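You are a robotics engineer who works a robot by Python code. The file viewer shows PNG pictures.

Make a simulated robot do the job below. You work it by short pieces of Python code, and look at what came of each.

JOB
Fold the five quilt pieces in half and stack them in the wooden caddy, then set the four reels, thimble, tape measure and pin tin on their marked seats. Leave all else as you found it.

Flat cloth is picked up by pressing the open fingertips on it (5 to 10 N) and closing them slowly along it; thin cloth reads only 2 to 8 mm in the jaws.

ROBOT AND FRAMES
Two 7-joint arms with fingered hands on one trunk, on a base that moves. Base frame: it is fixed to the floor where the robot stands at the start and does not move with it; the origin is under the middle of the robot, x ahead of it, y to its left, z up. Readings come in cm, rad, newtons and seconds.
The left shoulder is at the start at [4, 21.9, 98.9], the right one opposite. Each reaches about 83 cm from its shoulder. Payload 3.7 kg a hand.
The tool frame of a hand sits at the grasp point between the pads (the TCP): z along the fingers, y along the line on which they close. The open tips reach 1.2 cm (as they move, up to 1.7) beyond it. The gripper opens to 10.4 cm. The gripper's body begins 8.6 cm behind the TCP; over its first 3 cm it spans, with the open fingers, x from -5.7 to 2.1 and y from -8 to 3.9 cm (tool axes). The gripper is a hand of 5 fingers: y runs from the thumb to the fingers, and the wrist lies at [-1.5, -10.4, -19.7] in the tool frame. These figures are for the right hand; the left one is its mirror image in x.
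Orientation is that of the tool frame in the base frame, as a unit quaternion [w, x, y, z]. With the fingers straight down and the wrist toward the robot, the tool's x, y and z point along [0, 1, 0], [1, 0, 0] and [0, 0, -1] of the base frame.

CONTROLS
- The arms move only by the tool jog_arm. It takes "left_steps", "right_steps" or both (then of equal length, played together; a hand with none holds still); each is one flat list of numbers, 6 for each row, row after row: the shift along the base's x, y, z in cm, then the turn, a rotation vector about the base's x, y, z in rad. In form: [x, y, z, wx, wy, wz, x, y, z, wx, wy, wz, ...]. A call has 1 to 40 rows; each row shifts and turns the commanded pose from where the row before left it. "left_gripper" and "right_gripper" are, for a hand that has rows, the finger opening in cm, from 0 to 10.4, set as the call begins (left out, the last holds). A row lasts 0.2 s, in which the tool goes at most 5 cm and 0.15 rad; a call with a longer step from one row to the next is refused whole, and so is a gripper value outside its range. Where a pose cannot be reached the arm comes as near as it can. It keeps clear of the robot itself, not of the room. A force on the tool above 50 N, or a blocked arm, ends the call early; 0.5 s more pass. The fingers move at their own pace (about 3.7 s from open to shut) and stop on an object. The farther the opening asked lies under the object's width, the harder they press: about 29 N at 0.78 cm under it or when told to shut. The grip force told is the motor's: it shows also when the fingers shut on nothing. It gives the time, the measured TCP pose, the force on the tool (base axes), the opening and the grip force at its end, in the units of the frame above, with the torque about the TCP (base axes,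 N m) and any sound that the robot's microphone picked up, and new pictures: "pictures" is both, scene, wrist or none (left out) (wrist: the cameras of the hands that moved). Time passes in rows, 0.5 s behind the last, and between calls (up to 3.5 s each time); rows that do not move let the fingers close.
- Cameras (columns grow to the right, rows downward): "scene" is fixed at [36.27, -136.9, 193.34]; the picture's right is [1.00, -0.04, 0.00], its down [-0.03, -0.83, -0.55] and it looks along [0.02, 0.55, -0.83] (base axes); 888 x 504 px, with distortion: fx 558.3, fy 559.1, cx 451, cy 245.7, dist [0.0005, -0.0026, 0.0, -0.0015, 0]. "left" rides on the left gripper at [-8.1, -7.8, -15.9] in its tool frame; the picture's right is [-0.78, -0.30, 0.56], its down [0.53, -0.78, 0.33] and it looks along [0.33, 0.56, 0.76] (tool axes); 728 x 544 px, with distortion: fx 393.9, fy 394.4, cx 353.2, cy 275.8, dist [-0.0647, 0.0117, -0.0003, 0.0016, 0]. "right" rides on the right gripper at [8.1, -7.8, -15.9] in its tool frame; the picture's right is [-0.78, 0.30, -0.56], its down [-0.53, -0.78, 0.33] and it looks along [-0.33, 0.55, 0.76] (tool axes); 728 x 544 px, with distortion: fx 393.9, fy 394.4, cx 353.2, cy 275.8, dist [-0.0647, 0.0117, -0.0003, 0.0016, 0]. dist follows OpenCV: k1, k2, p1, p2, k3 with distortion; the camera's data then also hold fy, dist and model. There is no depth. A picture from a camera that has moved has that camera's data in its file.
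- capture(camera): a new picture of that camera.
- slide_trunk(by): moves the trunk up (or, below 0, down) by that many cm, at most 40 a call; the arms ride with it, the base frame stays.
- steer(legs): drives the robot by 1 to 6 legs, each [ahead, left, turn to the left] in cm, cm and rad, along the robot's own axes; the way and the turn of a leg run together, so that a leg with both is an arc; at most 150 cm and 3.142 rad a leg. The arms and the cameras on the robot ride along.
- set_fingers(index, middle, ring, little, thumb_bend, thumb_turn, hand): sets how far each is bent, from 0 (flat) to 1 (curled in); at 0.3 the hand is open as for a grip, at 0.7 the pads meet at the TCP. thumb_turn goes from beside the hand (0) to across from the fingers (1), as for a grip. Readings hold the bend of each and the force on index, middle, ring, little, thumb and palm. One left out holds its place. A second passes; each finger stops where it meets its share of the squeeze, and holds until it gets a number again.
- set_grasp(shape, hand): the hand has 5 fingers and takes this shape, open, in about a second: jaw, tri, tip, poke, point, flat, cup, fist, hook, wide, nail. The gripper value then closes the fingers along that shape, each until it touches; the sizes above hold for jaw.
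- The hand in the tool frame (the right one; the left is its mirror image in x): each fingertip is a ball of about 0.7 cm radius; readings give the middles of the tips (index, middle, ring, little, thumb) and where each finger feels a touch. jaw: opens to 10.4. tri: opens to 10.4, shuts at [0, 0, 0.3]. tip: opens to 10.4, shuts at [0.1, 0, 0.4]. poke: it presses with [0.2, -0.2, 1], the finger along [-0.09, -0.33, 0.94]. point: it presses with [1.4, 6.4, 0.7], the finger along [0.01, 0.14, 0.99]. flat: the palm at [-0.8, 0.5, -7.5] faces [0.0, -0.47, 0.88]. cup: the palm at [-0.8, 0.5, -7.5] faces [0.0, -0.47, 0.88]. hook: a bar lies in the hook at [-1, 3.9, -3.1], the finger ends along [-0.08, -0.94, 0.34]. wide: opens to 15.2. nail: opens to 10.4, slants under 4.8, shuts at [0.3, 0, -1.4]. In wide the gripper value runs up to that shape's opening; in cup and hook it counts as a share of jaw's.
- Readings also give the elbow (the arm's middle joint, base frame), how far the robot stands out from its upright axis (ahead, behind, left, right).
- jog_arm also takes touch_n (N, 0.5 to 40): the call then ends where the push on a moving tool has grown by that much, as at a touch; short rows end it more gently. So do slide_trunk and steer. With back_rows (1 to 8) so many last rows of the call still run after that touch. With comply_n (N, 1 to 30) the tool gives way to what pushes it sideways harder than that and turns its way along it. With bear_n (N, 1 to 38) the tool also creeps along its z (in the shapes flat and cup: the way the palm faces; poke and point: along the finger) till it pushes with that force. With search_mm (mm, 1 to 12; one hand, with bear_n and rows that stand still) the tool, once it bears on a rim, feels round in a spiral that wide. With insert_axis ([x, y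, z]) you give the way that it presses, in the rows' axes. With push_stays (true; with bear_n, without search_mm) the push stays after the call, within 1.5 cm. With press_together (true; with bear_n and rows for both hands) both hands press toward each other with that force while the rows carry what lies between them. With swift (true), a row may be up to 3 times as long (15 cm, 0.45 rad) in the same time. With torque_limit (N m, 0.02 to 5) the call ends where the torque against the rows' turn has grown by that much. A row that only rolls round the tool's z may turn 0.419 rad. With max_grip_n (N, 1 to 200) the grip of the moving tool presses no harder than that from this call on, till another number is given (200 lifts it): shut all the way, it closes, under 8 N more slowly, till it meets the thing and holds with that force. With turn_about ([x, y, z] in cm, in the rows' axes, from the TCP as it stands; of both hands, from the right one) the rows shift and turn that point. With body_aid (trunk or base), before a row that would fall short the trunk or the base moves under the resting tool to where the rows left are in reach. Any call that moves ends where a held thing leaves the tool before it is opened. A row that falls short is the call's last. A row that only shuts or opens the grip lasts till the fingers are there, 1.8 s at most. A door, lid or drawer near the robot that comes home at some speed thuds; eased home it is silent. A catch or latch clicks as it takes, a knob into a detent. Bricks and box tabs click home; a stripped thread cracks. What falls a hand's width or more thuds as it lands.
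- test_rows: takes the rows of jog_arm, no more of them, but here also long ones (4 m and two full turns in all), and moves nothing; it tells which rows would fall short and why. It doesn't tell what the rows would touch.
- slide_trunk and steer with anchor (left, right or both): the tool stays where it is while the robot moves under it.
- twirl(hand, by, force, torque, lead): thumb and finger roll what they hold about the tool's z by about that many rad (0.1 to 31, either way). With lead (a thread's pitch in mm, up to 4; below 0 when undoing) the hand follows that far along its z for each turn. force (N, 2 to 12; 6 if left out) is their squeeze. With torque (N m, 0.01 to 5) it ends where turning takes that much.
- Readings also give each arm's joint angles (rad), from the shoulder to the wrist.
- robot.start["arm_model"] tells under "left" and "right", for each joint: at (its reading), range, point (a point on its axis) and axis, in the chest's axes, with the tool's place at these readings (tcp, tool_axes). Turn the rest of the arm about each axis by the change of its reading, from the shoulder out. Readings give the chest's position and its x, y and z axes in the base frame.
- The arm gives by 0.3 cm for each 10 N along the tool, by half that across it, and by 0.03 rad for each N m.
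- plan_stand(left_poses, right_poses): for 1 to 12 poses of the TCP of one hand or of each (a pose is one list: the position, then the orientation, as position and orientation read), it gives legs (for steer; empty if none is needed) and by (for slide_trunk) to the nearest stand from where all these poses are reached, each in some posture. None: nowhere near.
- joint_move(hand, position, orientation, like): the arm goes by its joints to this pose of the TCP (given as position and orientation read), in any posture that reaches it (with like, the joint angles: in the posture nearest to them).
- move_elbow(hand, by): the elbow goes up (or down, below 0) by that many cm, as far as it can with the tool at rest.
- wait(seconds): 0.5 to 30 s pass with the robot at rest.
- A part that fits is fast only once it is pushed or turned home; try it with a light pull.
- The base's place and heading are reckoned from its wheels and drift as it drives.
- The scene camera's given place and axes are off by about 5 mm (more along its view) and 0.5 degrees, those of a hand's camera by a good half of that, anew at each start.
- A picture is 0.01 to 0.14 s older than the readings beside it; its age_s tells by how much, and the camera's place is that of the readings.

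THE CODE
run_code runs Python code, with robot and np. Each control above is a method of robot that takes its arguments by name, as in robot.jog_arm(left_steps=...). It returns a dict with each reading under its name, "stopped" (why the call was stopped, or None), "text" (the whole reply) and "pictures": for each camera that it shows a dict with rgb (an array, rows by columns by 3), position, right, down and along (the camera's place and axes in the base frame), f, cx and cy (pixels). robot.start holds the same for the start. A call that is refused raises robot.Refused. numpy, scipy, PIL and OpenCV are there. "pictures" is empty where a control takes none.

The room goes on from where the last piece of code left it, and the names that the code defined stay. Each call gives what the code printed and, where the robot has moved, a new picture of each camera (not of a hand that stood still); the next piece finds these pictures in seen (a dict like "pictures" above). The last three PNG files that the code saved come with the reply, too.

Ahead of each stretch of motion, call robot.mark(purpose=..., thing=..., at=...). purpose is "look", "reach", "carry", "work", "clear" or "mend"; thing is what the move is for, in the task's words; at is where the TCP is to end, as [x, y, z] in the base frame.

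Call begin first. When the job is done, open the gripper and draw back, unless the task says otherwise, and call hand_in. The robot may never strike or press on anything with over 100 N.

Request:
begin()

```text
The code runs in /workdir/runs/start0.
clock: 0.0
left_position: [52.11, -8.82, 95.04]
left_orientation: [-0.003, 0.707, 0.707, -0.002]
left_contact_force: [0.0, 0.0, 0.0]
left_torque: [0.0, 0.0, 0.0]
left_finger_gap: 10.37
left_finger_force: 0.1
left_shape: jaw
left_bend: [0.3, 0.3, 0.3, 0.3, 0.3, 0.97]
left_finger forces: [0.0, 0.0, 0.0, 0.0, 0.0, 0.0]
left_fingertips: [[-0.65, 5.7, 0.29], [1.12, 5.93, 0.35], [2.82, 6.01, -0.03], [4.3, 5.68, -1.88], [0.04, -5.89, 0.19]]
left_joint angles: [1.785, 0.002, -1.312, 1.346, 1.094, -1.705, 1.255]
left_elbow: [34.91, 20.0, 106.11]
right_position: [16.16, -56.97, 91.99]
right_orientation: [0.002, 0.706, 0.708, 0.004]
right_contact_force: [0.0, 0.0, 0.0]
right_torque: [0.0, 0.0, 0.0]
right_finger_gap: 10.37
right_finger_force: 0.0
right_shape: jaw
right_bend: [0.3, 0.3, 0.3, 0.3, 0.3, 0.97]
right_finger forces: [0.1, 0.0, 0.0, 0.1, 0.0, 0.1]
right_fingertips: [[0.65, 5.73, 0.31], [-1.11, 5.88, 0.45], [-2.82, 5.98, 0.05], [-4.31, 5.72, -1.87], [-0.04, -5.94, 0.23]]
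right_joint angles: [2.421, 0.4, 1.321, 1.906, 1.342, 1.672, 0.801]
right_elbow: [22.39, -36.0, 120.61]
trunk travel left (down, up): [-22.5, 24.6]
robot x, y, heading: [-0.05, -0.1, -0.003]
stands out: [60.0, 43.0, 27.0, 64.0]
chest position: [0.09, -0.23, 98.8]
chest axes: [[1.0, 0.0, -0.0009], [0.0, 1.0, 0.0022], [0.0009, -0.0022, 1.0]]
at 0 s; pictures: scene, right, left
```

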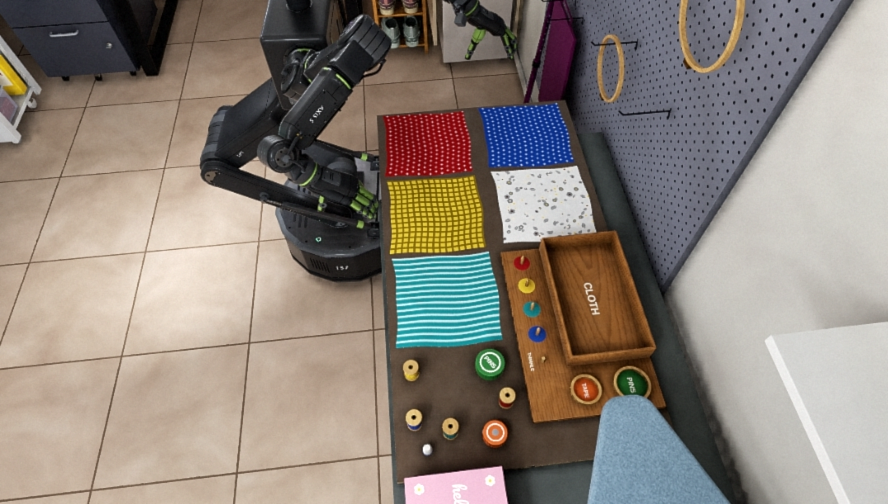

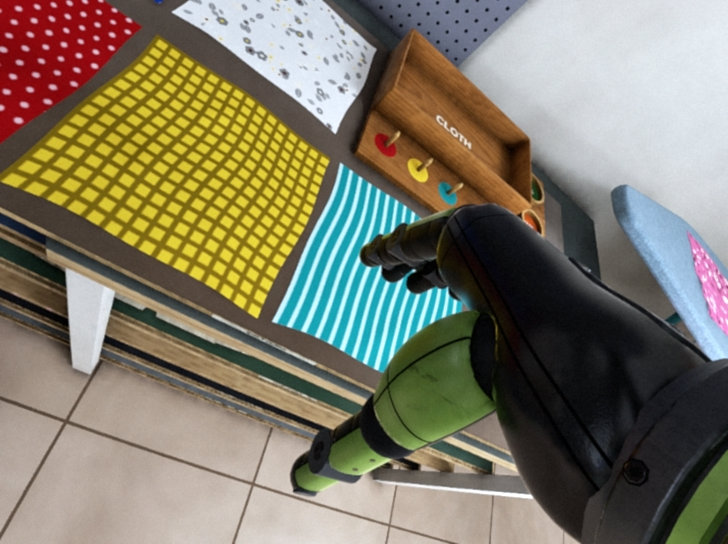

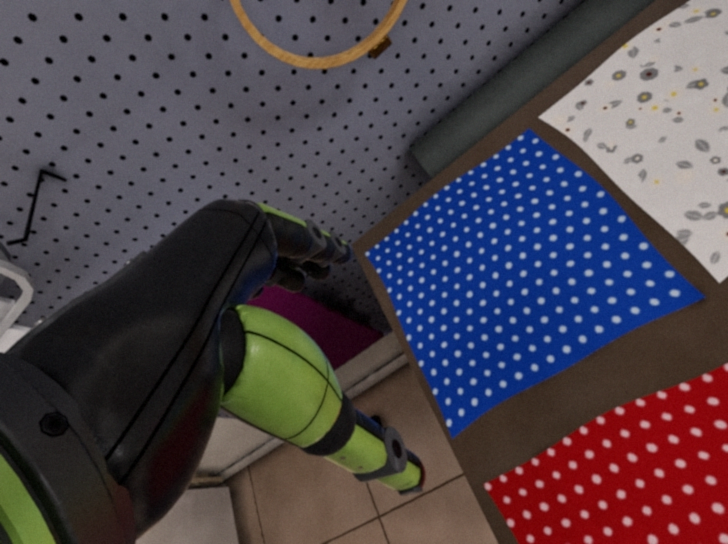

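```python
import cv2, json
from PIL import Image
st=robot.start
print(st.keys())
for k,v in st['pictures'].items():
    print(k,{a:(b if a!='rgb' else b.shape) for a,b in v.items()})
print(st['arm_model'])
im=st['pictures']['scene']['rgb']
Image.fromarray(im[90:504,360:720]).resize((1080,1242),Image.LANCZOS).save('s1.png')
Image.fromarray(im[220:480,380:680]).resize((1500,1300),Image.LANCZOS).save('s2.png')
```

```text
dict_keys(['stopped', 'text', 'clock', 'left_position', 'left_orientation', 'left_contact_force', 'left_torque', 'left_finger_gap', 'left_finger_force', 'left_shape', 'left_bend', 'left_finger forces', 'left_fingertips', 'left_joint angles', 'left_elbow', 'right_position', 'right_orientation', 'right_contact_force', 'right_torque', 'right_finger_gap', 'right_finger_force', 'right_shape', 'right_bend', 'right_finger forces', 'right_fingertips', 'right_joint angles', 'right_elbow', 'trunk travel left (down, up)', 'robot x, y, heading', 'stands out', 'chest position', 'chest axes', 'pictures', 'arm_model'])
scene {'position': array([  36.27, -136.9 ,  193.34]), 'right': array([ 0.9993, -0.0377,  0.    ]), 'down': array([-0.0315, -0.8342, -0.5506]), 'along': array([ 0.0208,  0.5502, -0.8347]), 'f': 558.3, 'cx': 451.0, 'cy': 245.7, 'fy': 559.1, 'dist': array([ 0.0005, -0.0026,  0.    , -0.0015,  0.    ]), 'model': 'radial', 'age_s': 0.101, 'rgb': (504, 888, 3)}
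right {'position': array([  8.24, -48.91, 107.87]), 'right': array([ 0.2949, -0.7766,  0.5567]), 'down': array([-0.7716, -0.5372, -0.3407]), 'along': array([ 0.5636, -0.3291, -0.7576]), 'f': 393.9, 'cx': 353.2, 'cy': 275.8, 'fy': 394.4, 'dist': array([-0.0647,  0.0117, -0.0003,  0.0016,  0.    ]), 'model': 'radial', 'age_s': 0.092, 'rgb': (544, 728, 3)}
left {'position': array([ 44.45, -16.85, 111.1 ]), 'right': array([-0.298 , -0.7753, -0.5569]), 'down': array([-0.7795,  0.5344, -0.3266]), 'along': array([ 0.5508,  0.3368, -0.7636]), 'f': 393.9, 'cx': 353.2, 'cy': 275.8, 'fy': 394.4, 'dist': array([-0.0647,  0.0117, -0.0003,  0.0016,  0.    ]), 'model': 'radial', 'age_s': 0.093, 'rgb': (544, 728, 3)}
{'left': {'at': [1.78512, 0.00157, -1.31161, 1.34513, 1.09397, -1.70519, 1.25472], 'range': [[-1.15192, 2.96706], [-0.40143, 2.56563], [-2.56563, 2.56563], [0.03491, 2.51327], [-2.86234, 2.86234], [-2.00713, 2.00713], [-3.00197, 3.00197]], 'point': [[3.91, 15.28, 0.03], [3.91, 22.13, 0.01], [13.21, 22.15, 2.05], [34.79, 20.27, 7.29], [38.28, 11.88, 10.35], [41.6, -6.85, 16.21], [44.89, -6.87, 11.8]], 'axis': [[0.0, -1.0, 0.0022], [-0.2135, 0.0022, 0.9769], [-0.9769, -0.002, -0.2135], [0.2068, -0.2583, -0.9437], [-0.1666, 0.9411, -0.2941], [-0.7616, -0.3123, -0.5678], [-0.5983, 0.0022, 0.8013]], 'slides': [False, False, False, False, False, False, False], 'tcp': [51.96, -8.41, -3.56], 'tool_axes': [[0.0001, 1.0, -0.0027], [1.0, -0.0001, -0.0045], [-0.0045, -0.0027, -1.0]]}, 'right': {'at': [2.4206, 0.39898, 1.32191, 1.90538, 1.34216, 1.6729, 0.80111], 'range': [[-1.15192, 2.96706], [-0.40143, 2.56563], [-2.56563, 2.56563], [0.03491, 2.51327], [-2.86234, 2.86234], [-2.00713, 2.00713], [-3.00197, 3.00197]], 'point': [[3.91, -14.84, 0.1], [3.91, -21.69, 0.11], [9.69, -25.38, 6.71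], [22.32, -35.75, 21.87], [17.48, -43.79, 19.92], [5.35, -58.06, 13.16], [8.7, -58.06, 8.8]], 'axis': [[0.0, -1.0, 0.0022], [0.7517, -0.0015, -0.6595], [0.6077, -0.3869, 0.6936], [0.6655, -0.2286, -0.7106], [-0.609, -0.7167, -0.3398], [0.5711, -0.6935, 0.4391], [0.6095, 0.0, -0.7928]], 'slides': [False, False, False, False, False, False, False], 'tcp': [15.98, -56.57, -6.47], 'tool_axes': [[-0.0027, 1.0, -0.002], [0.9999, 0.0027, 0.0097], [0.0097, -0.002, -1.0]]}}
at 0 s; pictures: s1.png, s2.png
```

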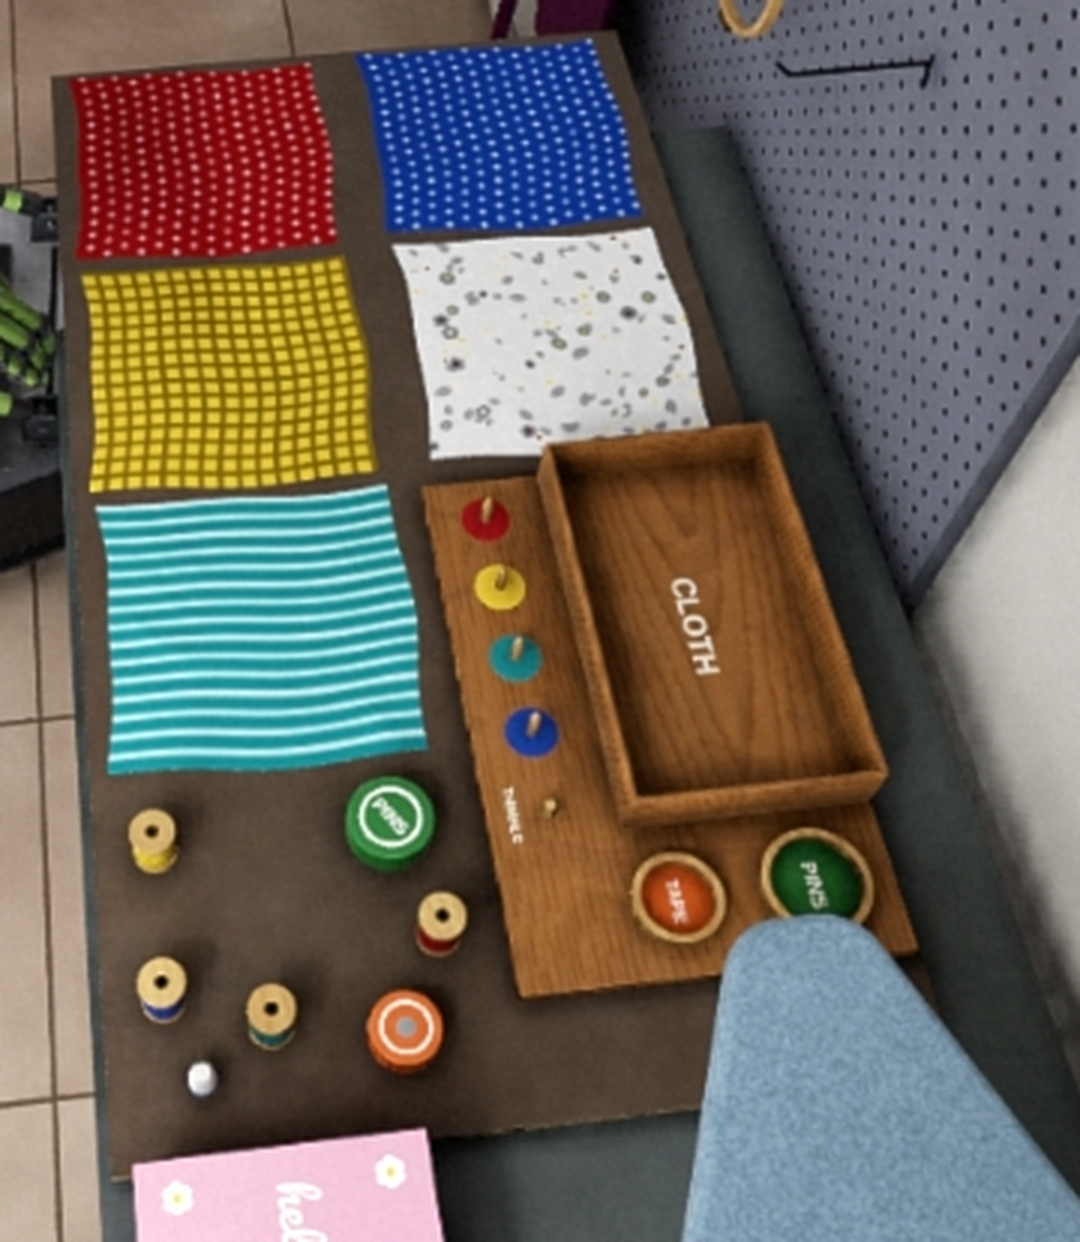

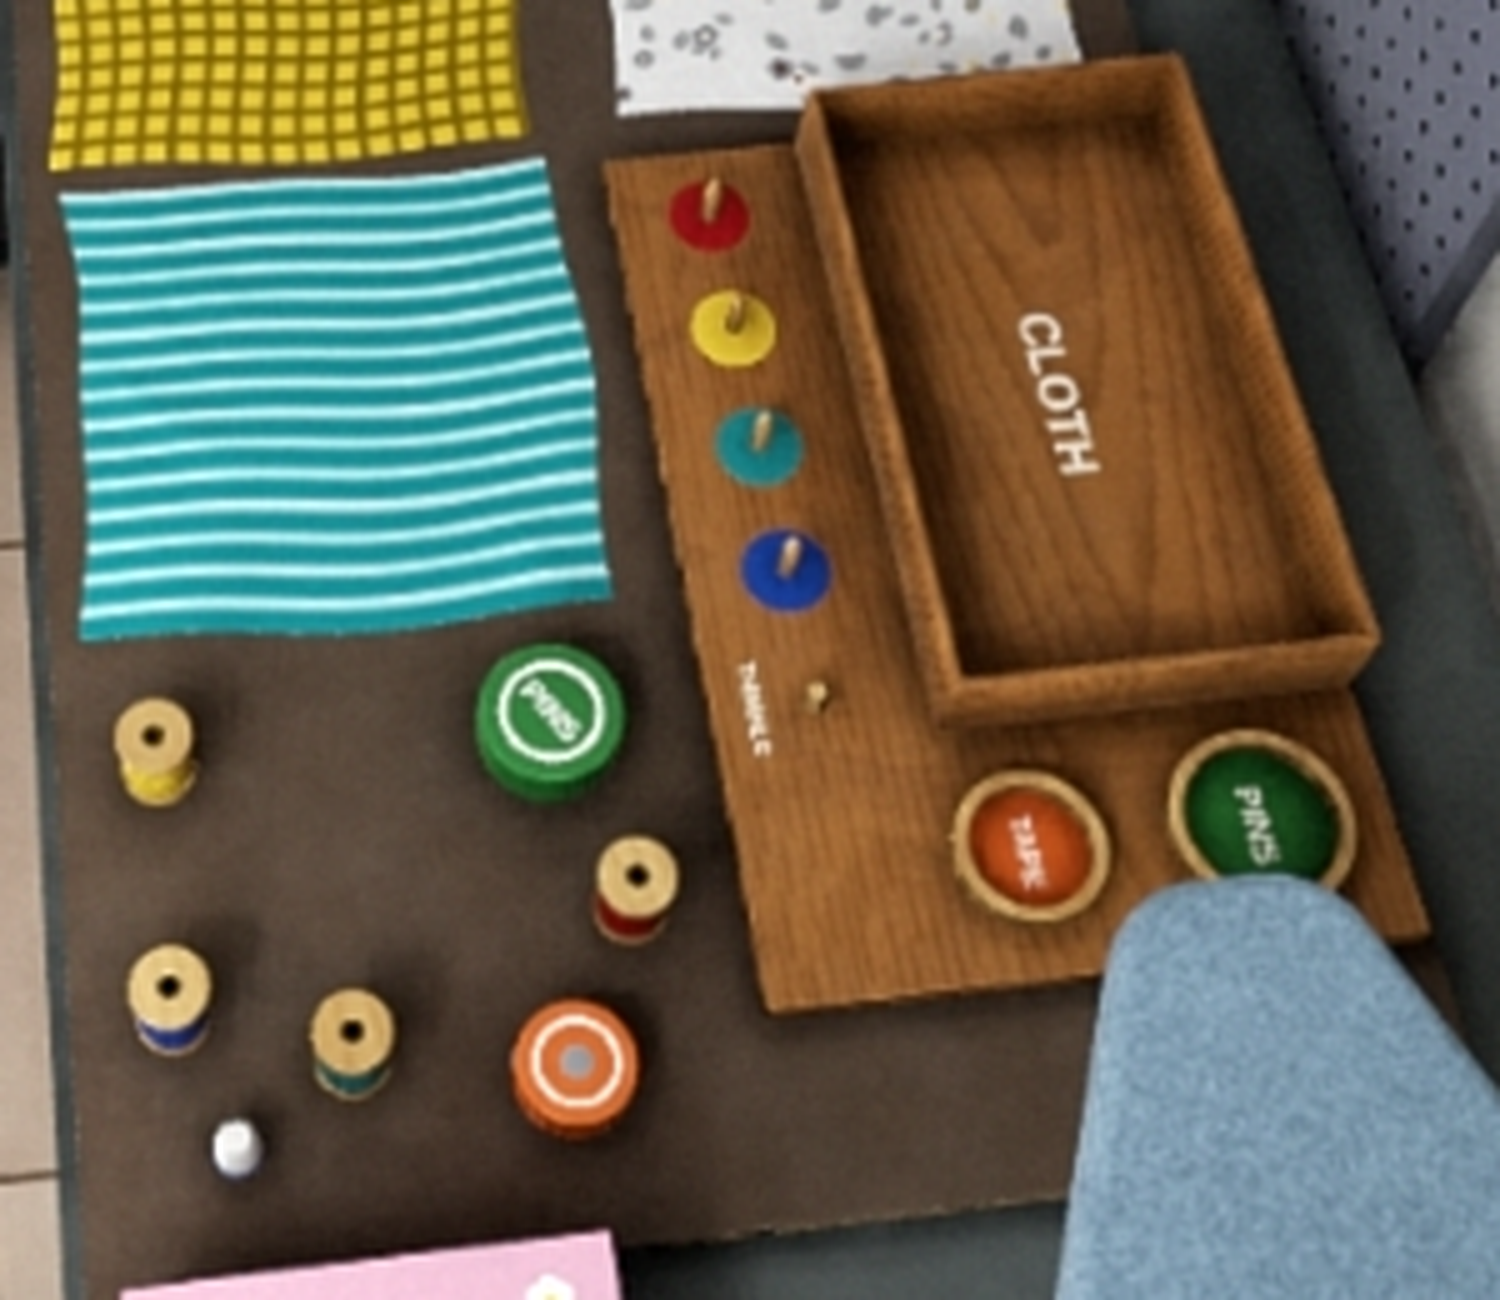

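```python
from scipy.spatial.transform import Rotation as Rot
from scipy.optimize import least_squares
np.set_printoptions(precision=2,suppress=True,linewidth=150)
def Kof(p): return np.array([[p['f'],0,p['cx']],[0,p.get('fy',p['f']),p['cy']],[0,0,1.]])
def Rof(p): return np.array([p['right'],p['down'],p['along']],float)
def ray(p,uv):
    uv=np.array(uv,float).reshape(-1,1,2)
    n=cv2.undistortPointsIter(uv,Kof(p),np.array(p['dist'],float),None,None,(3,50,1e-9)).reshape(-1,2)
    d=np.c_[n,np.ones(len(n))]@Rof(p)
    return d/np.linalg.norm(d,axis=1)[:,None]
def onz(p,uv,z):
    d=ray(p,uv); o=np.array(p['position'],float)
    return (o+d*((z-o[2])/d[:,2])[:,None]).squeeze()
def proj(p,X):
    X=np.array(X,float).reshape(-1,3)
    c=(X-np.array(p['position']))@Rof(p).T
    uv,_=cv2.projectPoints(c,np.zeros(3),np.zeros(3),Kof(p),np.array(p['dist'],float))
    return uv.reshape(-1,2).squeeze()
def tri(obs):
    A=np.zeros((3,3));b=np.zeros(3)
    for p,uv in obs:
        d=ray(p,uv)[0];M=np.eye(3)-np.outer(d,d);A+=M;b+=M@np.array(p['position'])
    X=np.linalg.solve(A,b)
    res=[np.linalg.norm(np.cross(X-p['position'],ray(p,uv)[0])) for p,uv in obs]
    return X,np.array(res)
def crop(p,box,s,name,grid=None):
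    im=p['rgb'] if isinstance(p,dict) else p
    x0,y0,x1,y1=box
    a=cv2.resize(im[y0:y1,x0:x1],None,fx=s,fy=s,interpolation=cv2.INTER_CUBIC)
    a=np.ascontiguousarray(a)
    if grid:
        for x in range((x0//grid+1)*grid,x1,grid):
            X=int((x-x0+0.5)*s); cv2.line(a,(X,0),(X,12),(255,255,0),1); cv2.putText(a,str(x),(X-12,24),0,0.4,(255,255,0),1)
        for y in range((y0//grid+1)*grid,y1,grid):
            Y=int((y-y0+0.5)*s); cv2.line(a,(0,Y),(12,Y),(255,255,0),1); cv2.putText(a,str(y),(14,Y+4),0,0.4,(255,255,0),1)
    Image.fromarray(a).save(name); return a
def ortho(p,z,xr,yr,s,name=None,grid=5):
    # picture: up = +x, left = +y
    xs=np.arange(xr[1],xr[0],-1/s); ys=np.arange(yr[1],yr[0],-1/s)
    X,Y=np.meshgrid(xs,ys,indexing='ij')
    P=np.c_[X.ravel(),Y.ravel(),np.full(X.size,z)]
    c=(P-np.array(p['position']))@Rof(p).T
    x=c[:,0]/c[:,2];y=c[:,1]/c[:,2];k1,k2,p1,p2,k3=p['dist'];r2=x*x+y*y
    rad=1+k1*r2+k2*r2**2+k3*r2**3
    u=p['f']*(x*rad+2*p1*x*y+p2*(r2+2*x*x))+p['cx']; v=p['fy']*(y*rad+p1*(r2+2*y*y)+2*p2*x*y)+p['cy']
    bad=(c[:,2]<=0)|(r2>2.5); u[bad]=-10
    a=cv2.remap(p['rgb'],u.reshape(X.shape).astype('f4'),v.reshape(X.shape).astype('f4'),cv2.INTER_CUBIC)
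    if grid:
        b=a.copy()
        for gx in np.arange(np.ceil(xr[0]/grid)*grid,xr[1],grid):
            r=int(round((xr[1]-gx)*s)); cv2.line(b,(0,r),(b.shape[1],r),(255,255,255),1)
        for gy in np.arange(np.ceil(yr[0]/grid)*grid,yr[1],grid):
            cc=int(round((yr[1]-gy)*s)); cv2.line(b,(cc,0),(cc,b.shape[0]),(255,255,255),1)
        a=cv2.addWeighted(a,0.75,b,0.25,0)
        for gx in np.arange(np.ceil(xr[0]/grid)*grid,xr[1],grid):
            r=int(round((xr[1]-gx)*s)); cv2.putText(a,'%g'%gx,(2,r-2),0,0.45,(0,255,0),1)
        for gy in np.arange(np.ceil(yr[0]/grid)*grid,yr[1],grid):
            cc=int(round((yr[1]-gy)*s)); cv2.putText(a,'%g'%gy,(cc+2,12),0,0.45,(0,255,0),1)
    if name: Image.fromarray(a).save(name)
    return a
S0,R0,L0=[st['pictures'][k] for k in('scene','right','left')]
def s1(x,y): return (360+(x+.5)/3-.5,90+(y+.5)/3-.5)
pts={'yel near-left':[(S0,s1(81,274)),(R0,(1,180))],
'yel far-left':[(S0,s1(345,256)),(R0,(157,35))],
'yel far-right':[(S0,s1(376,471)),(R0,(331,160))],
'yel near-right':[(S0,s1(89,492)),(R0,(257,318))],
'teal near-left':[(S0,s1(96,506)),(R0,(273,321))],
'teal far-left':[(S0,s1(386,485)),(R0,(340,163))],
'white nl':[(S0,s1(392,243)),(R0,(172,12)),(L0,(720,283))],
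'white nr':[(S0,s1(431,459)),(R0,(335,133))],
'blue nl':[(S0,s1(356,55)),(L0,(452,437))],
'blue fl':[(S0,s1(594,39)),(L0,(364,254))],
'blue fr':[(S0,s1(642,216)),(L0,(530,128))],
'blue nr':[(S0,s1(388,232)),(L0,(704,297))],
'white fl':[(S0,s1(653,228)),(L0,(538,118))],
'red fl':[(S0,s1(310,63)),(L0,(485,485))],
'red seat':[(S0,s1(485,520)),(R0,(386,145))],
'yel seat':[(S0,s1(500,587)),(R0,(418,170))],
'caddy fl top':[(S0,s1(768,423)),(R0,(414,29))],
'caddy fr top':[(S0,s1(887,772)),(R0,(531,138))],
}
for k,v in pts.items(): print(k,*tri(v))
crop(R0,(300,0,728,330),3,'r1.png',20)
```

```text
yel near-left [ 22.31 -33.11  71.5 ] [0.8 0.8]
yel far-left [ 47.26 -31.39  71.17] [0.83 0.83]
yel far-right [ 48.7  -56.14  71.09] [0.82 0.82]
yel near-right [ 23.83 -57.2   70.47] [0.87 0.87]
teal near-left [ 24.45 -58.78  70.59] [0.81 0.81]
teal far-left [ 49.52 -57.48  70.92] [0.86 0.86]
white nl [ 52.05 -29.78  70.91] [0.83 0.81 0.38]
white nr [ 53.66 -54.87  71.01] [0.92 0.92]
blue nl [50.42 -2.01 68.31] [0.27 0.27]
blue fl [75.86 -1.55 69.66] [0.43 0.43]
blue fr [ 76.84 -27.13  69.97] [0.33 0.33]
blue nr [ 51.65 -28.17  69.58] [0.13 0.13]
white fl [ 77.67 -28.57  69.73] [0.25 0.25]
red fl [45.29 -3.17 68.36] [0.11 0.11]
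red seat [ 57.54 -62.15  72.27] [0.9 0.9]
yel seat [ 58.14 -68.7   72.2 ] [0.89 0.89]
caddy fl top [ 81.52 -56.58  77.37] [0.79 0.79]
caddy fr top [ 84.22 -88.38  77.53] [0.91 0.91]
at 0 s; pictures: r1.png
```

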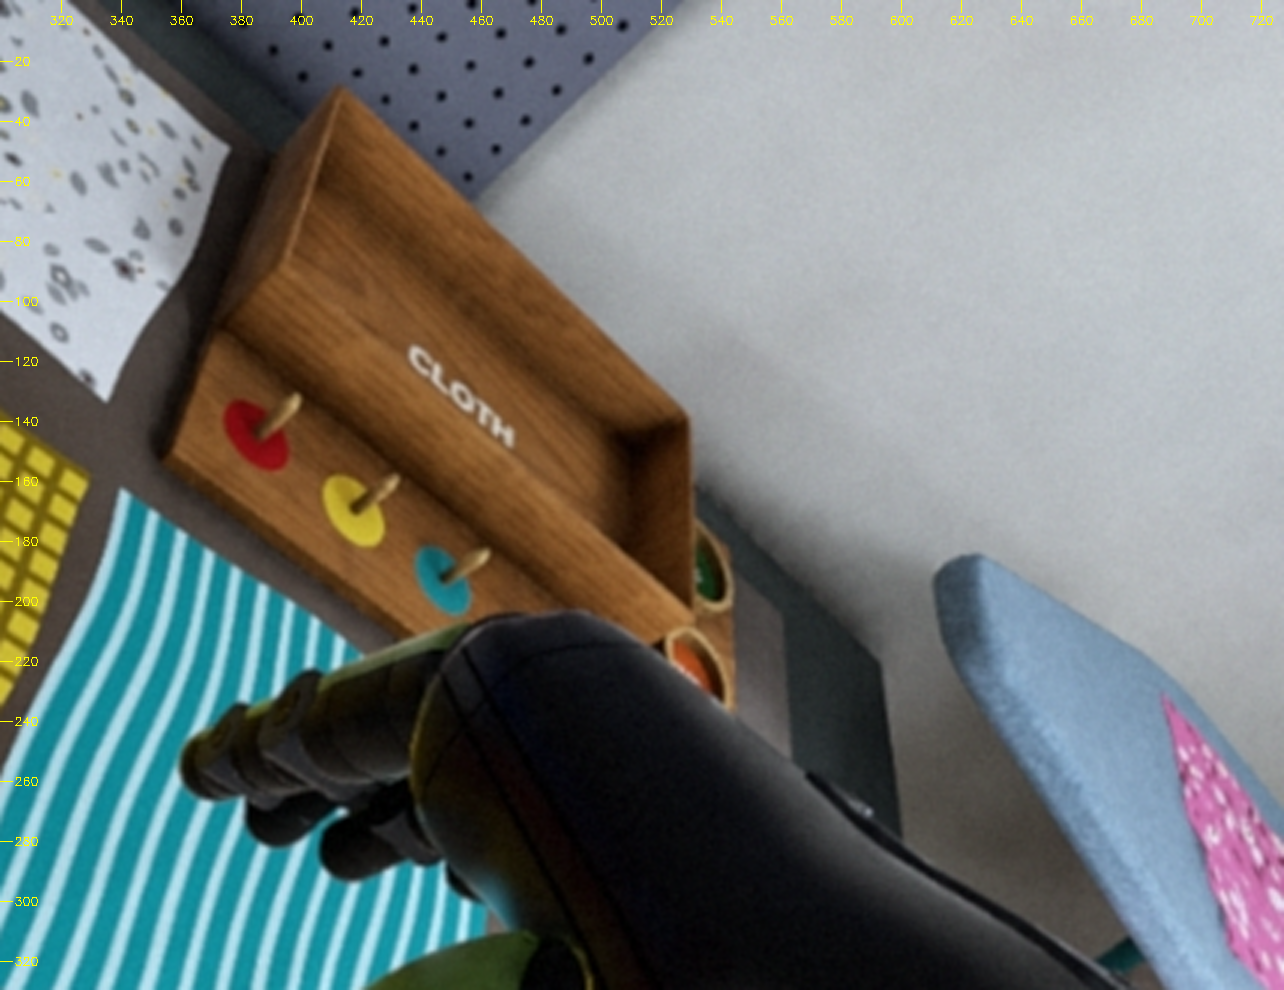

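```python
def adj(p,d):
    # d: shift in cam axes (cm), rotvec in cam axes
    q=dict(p);R=Rof(p)
    q['position']=np.array(p['position'])+d[:3]@R
    R2=Rot.from_rotvec(d[3:]).as_matrix().T@R
    q['right'],q['down'],q['along']=R2
    return q
names=list(pts.keys())
X0=np.array([tri(pts[k])[0] for k in names])
flat=[i for i,k in enumerate(names) if not('seat' in k or 'caddy' in k)]
def res(v):
    dS,dR,dL=v[:6],v[6:12],v[12:18];zt=v[18];X=v[19:].reshape(-1,3)
    cams={id(S0):adj(S0,dS),id(R0):adj(R0,dR),id(L0):adj(L0,dL)}
    r=[]
    for i,k in enumerate(names):
        for p,uv in pts[k]: r+=list((proj(cams[id(p)],X[i])-uv)/0.8)
    r+=list((X[flat,2]-zt)/0.1)
    r+=list(dS[:3]/[.4,.4,.8])+list(dS[3:]/0.007)
    for d in(dR,dL): r+=list(d[:3]/.35)+list(d[3:]/0.005)
    return np.array(r)
sol=least_squares(res,np.r_[np.zeros(18),70,X0.ravel()])
v=sol.x;np.set_printoptions(precision=3);print(v[:6],v[6:12],v[12:18],v[18],sol.cost)
np.set_printoptions(precision=2)
for k,x in zip(names,v[19:].reshape(-1,3)):print(k,x)
dS,dR,dL=v[:6].copy(),v[6:12].copy(),v[12:18].copy();ZT=v[18]
ortho(adj(S0,dS),ZT,(15,100),(-125,5),10,'o1.png');
ortho(adj(R0,dR),ZT,(15,100),(-125,5),10,'o2.png');
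```

```text
[ 0.15  -0.157  0.385  0.006  0.003 -0.   ] [-0.124  0.376 -0.105 -0.004 -0.002  0.001] [-0.092 -0.279  0.038  0.002 -0.002 -0.003] 70.91639861888271 4.871432011279255
yel near-left [ 22.55 -32.25  70.93]
yel far-left [ 47.6  -30.64  70.89]
yel far-right [ 48.89 -55.72  70.94]
yel near-right [ 23.81 -56.73  70.9 ]
teal near-left [ 24.42 -58.34  70.92]
teal far-left [ 49.61 -57.05  70.91]
white nl [ 52.39 -29.51  70.94]
white nr [ 53.87 -54.42  70.92]
blue nl [50.71 -2.95 70.91]
blue fl [75.95 -1.7  70.92]
blue fr [ 77.08 -26.91  70.94]
blue nr [ 52.   -27.93  70.92]
white fl [ 77.71 -28.31  70.9 ]
red fl [45.73 -4.07 70.91]
red seat [ 57.68 -61.74  72.22]
yel seat [ 58.21 -68.31  72.18]
caddy fl top [ 81.83 -56.23  77.21]
caddy fr top [ 84.24 -88.05  77.44]
at 0 s; pictures: o1.png, o2.png
```

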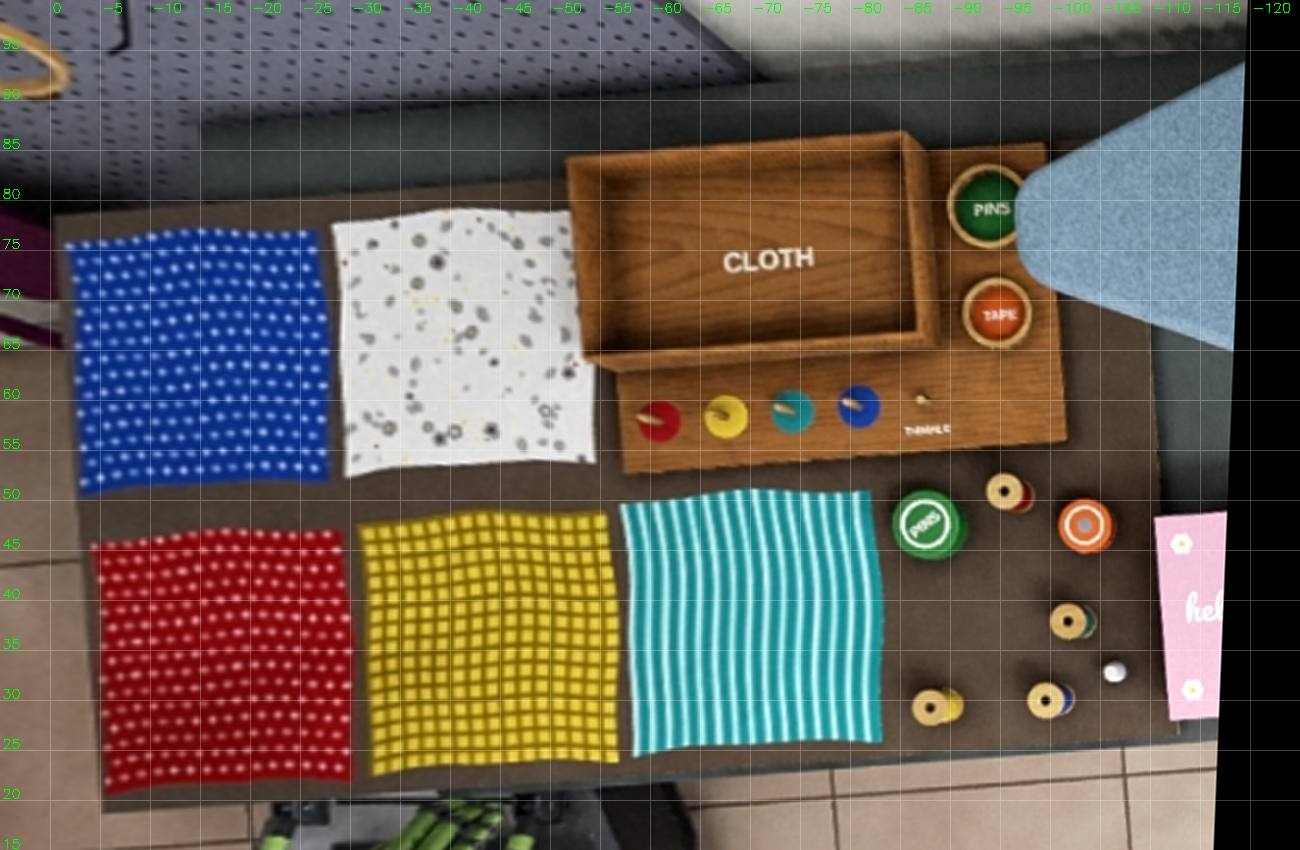

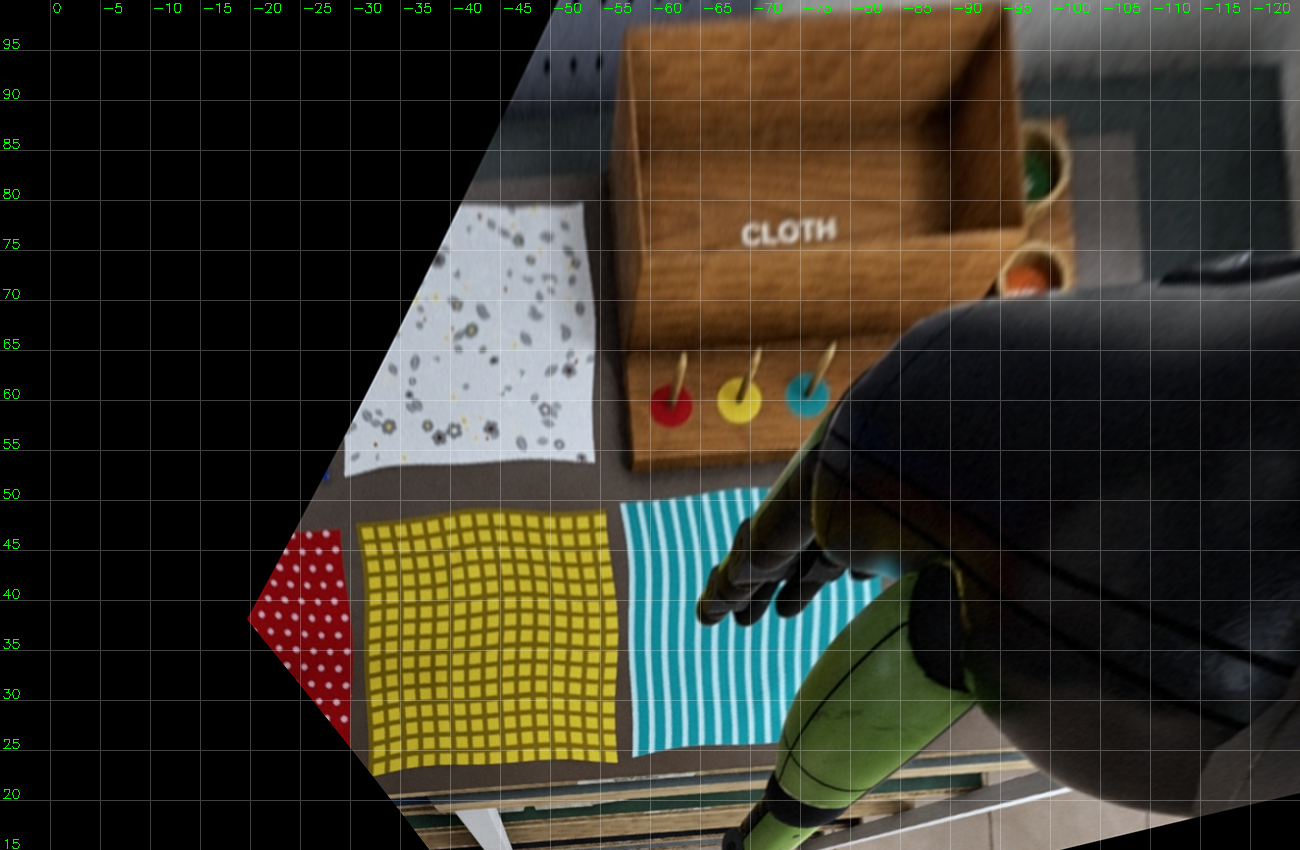

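```python
Sa,Ra,La=adj(S0,dS),adj(R0,dR),adj(L0,dL)
crop(R0,(0,180,600,544),2.4,'r1.png',20)
crop(S0,(180,0,540,320),4,'s1.png',20)
crop(L0,(150,130,560,544),3,'l1.png',20)
print('leg foot',onz(Ra,(85,372),0))
print('board tip',tri([(Sa,(628,396)),(Ra,(625,186))]))
for uv in [(277,225),(290,260),(330,281),(378,274),(300,262)]: print(uv,onz(Sa,uv,3),onz(Sa,uv,20))
```

```text
leg foot [ 21.36 -41.6    0.  ]
board tip (array([  72.87, -101.59,   87.66]), array([0.79, 0.79]))
(277, 225) [-30.55   3.58   3.  ] [-24.56  -8.96  20.  ]
(290, 260) [-23.02 -14.05   3.  ] [-17.71 -25.    20.  ]
(330, 281) [ -6.2  -24.43   3.  ] [ -2.39 -34.45  20.  ]
(378, 274) [ 12.5  -21.94   3.  ] [ 14.64 -32.19  20.  ]
(300, 262) [-18.91 -15.15   3.  ] [-13.96 -26.01  20.  ]
at 0 s; pictures: r1.png, s1.png, l1.png
```

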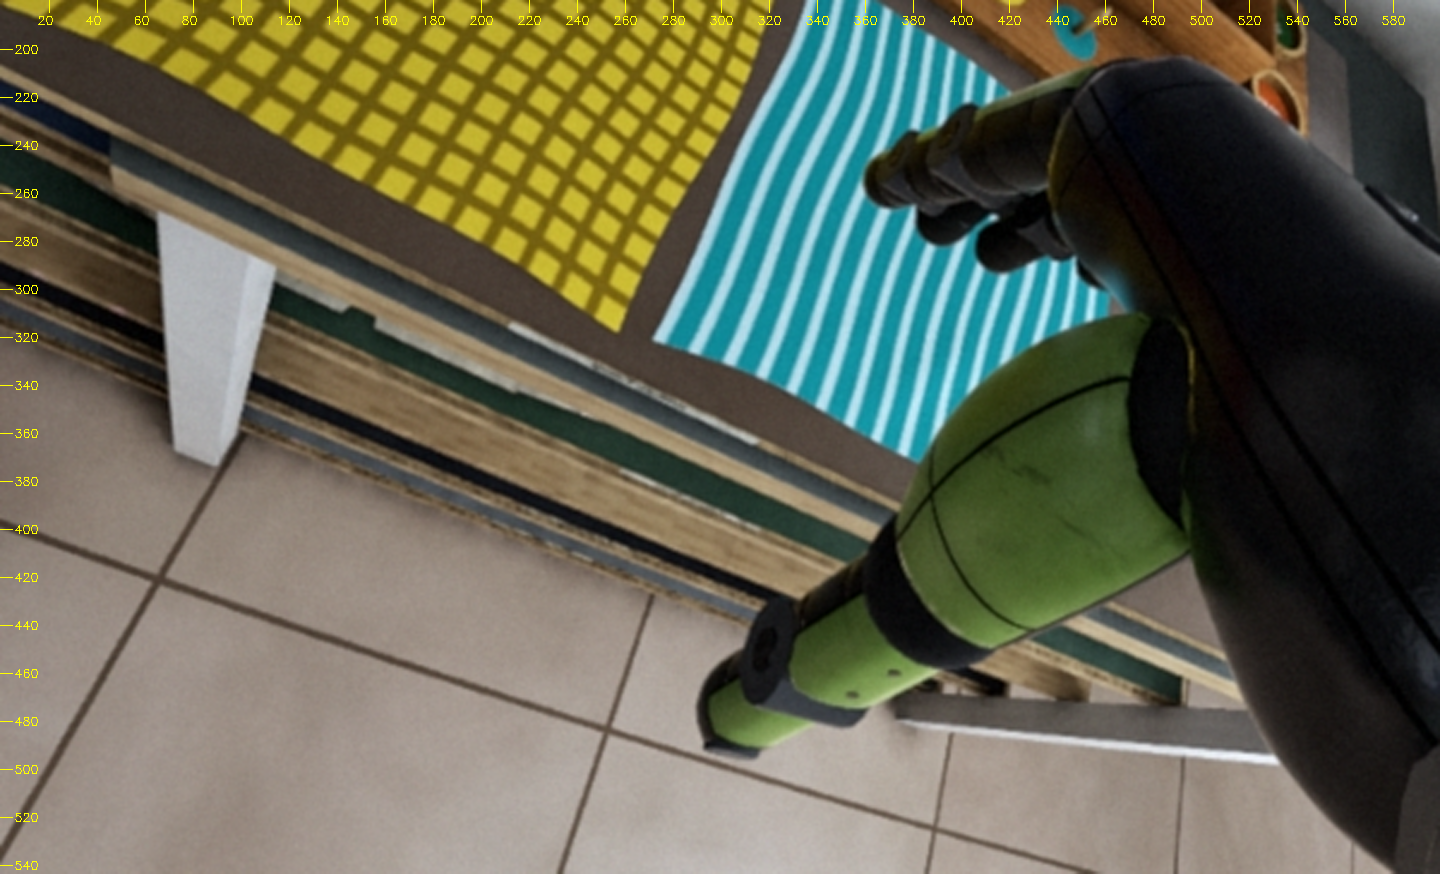

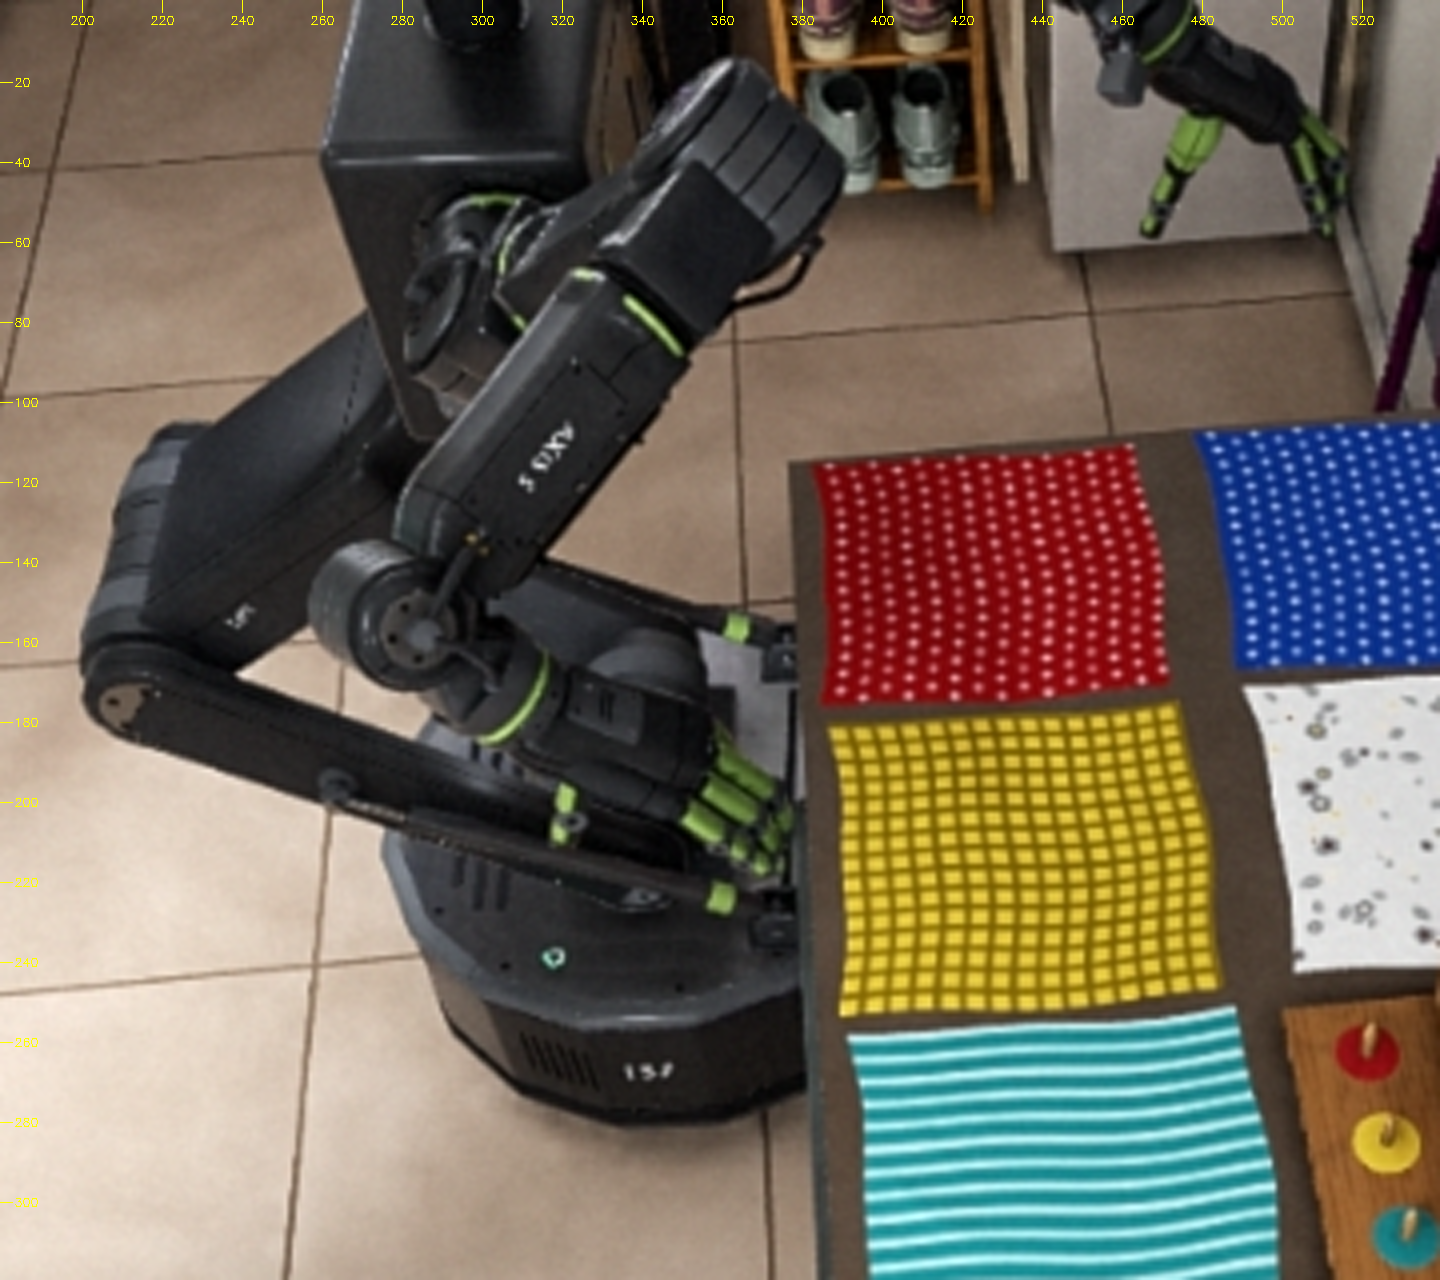

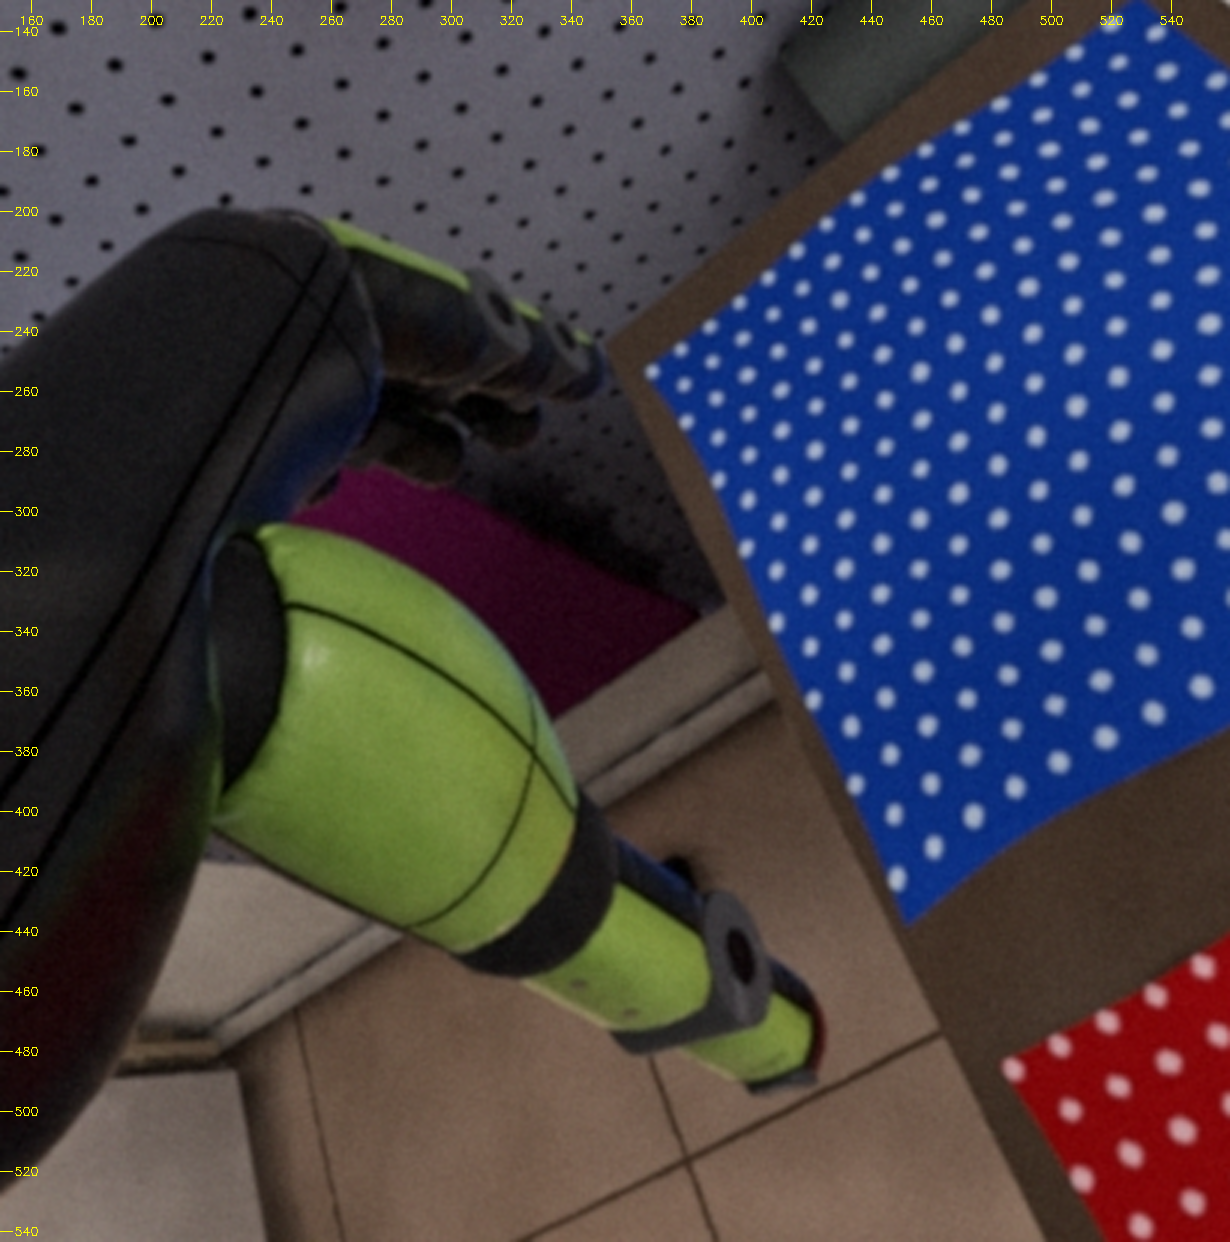

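```python
for uv in [(72,367),(90,374),(100,360),(373,478),(390,468),(0,315),(100,363),(272,430),(313,440)]: print(uv,onz(Ra,uv,0))
for uv in [(65,268),(106,286),(114,290),(46,254),(48,232),(0,208),(315,364),(510,468),(0,222)]: print(uv,onz(Ra,uv,66),onz(Ra,uv,70.9))
ortho(Ra,0,(-30,70),(-160,10),7,'o2.png',10);
ortho(Sa,0,(-80,70),(-100,80),7,'o1.png',10);
qd=[0,0.7071,0.7071,0]
def ps(l,r):
    try:
        kw={}
        if l: kw['left_poses']=[list(map(float,p)) for p in l]
        if r: kw['right_poses']=[list(map(float,p)) for p in r]
        o=robot.plan_stand(**kw); return o['text']
    except Exception as e: return repr(e)
print(ps(None,[[79,-94,76]+qd]))
print(ps([[73,-60,74]+qd],[[74,-84,74]+qd]))
print(ps([[74,-4,72]+qd],[[75,-25,72]+qd]))
```

```text
(72, 367) [ 21.11 -38.7    0.  ]
(90, 374) [ 21.45 -42.74   0.  ]
(100, 360) [ 25.12 -42.78   0.  ]
(373, 478) [  28.14 -125.84    0.  ]
(390, 468) [  33.03 -131.21   -0.  ]
(0, 315) [ 24.03 -20.33   0.  ]
(100, 363) [ 24.53 -43.16   0.  ]
(272, 430) [ 28.24 -89.38   0.  ]
(313, 440) [  30.62 -102.22    0.  ]
(65, 268) [ 20.33 -39.3   66.  ] [ 18.86 -40.43  70.9 ]
(106, 286) [ 20.75 -43.11  66.  ] [ 19.24 -43.8   70.9 ]
(114, 290) [ 20.8  -43.91  66.  ] [ 19.28 -44.5   70.9 ]
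(46, 254) [ 20.59 -37.27  66.  ] [ 19.1  -38.65  70.9 ]
(48, 232) [ 22.5  -36.08  66.  ] [ 20.78 -37.6   70.9 ]
(0, 208) [ 22.16 -31.76  66.  ] [ 20.48 -33.78  70.9 ]
(315, 364) [ 24.6  -66.51  66.  ] [ 22.64 -64.45  70.9 ]
(510, 468) [  25.29 -103.2    66.  ] [ 23.24 -96.84  70.9 ]
(0, 222) [ 21.04 -32.62  66.  ] [ 19.5  -34.54  70.9 ]
legs: [[0.0, -97.5, 0.0], [0.0, 0.0, 1.047]]
by: 0.0
legs: None
by: None
legs: [[37.5, 15.0, 0.0]]
by: 0.0
at 0 s; pictures: scene, o2.png, o1.png
```

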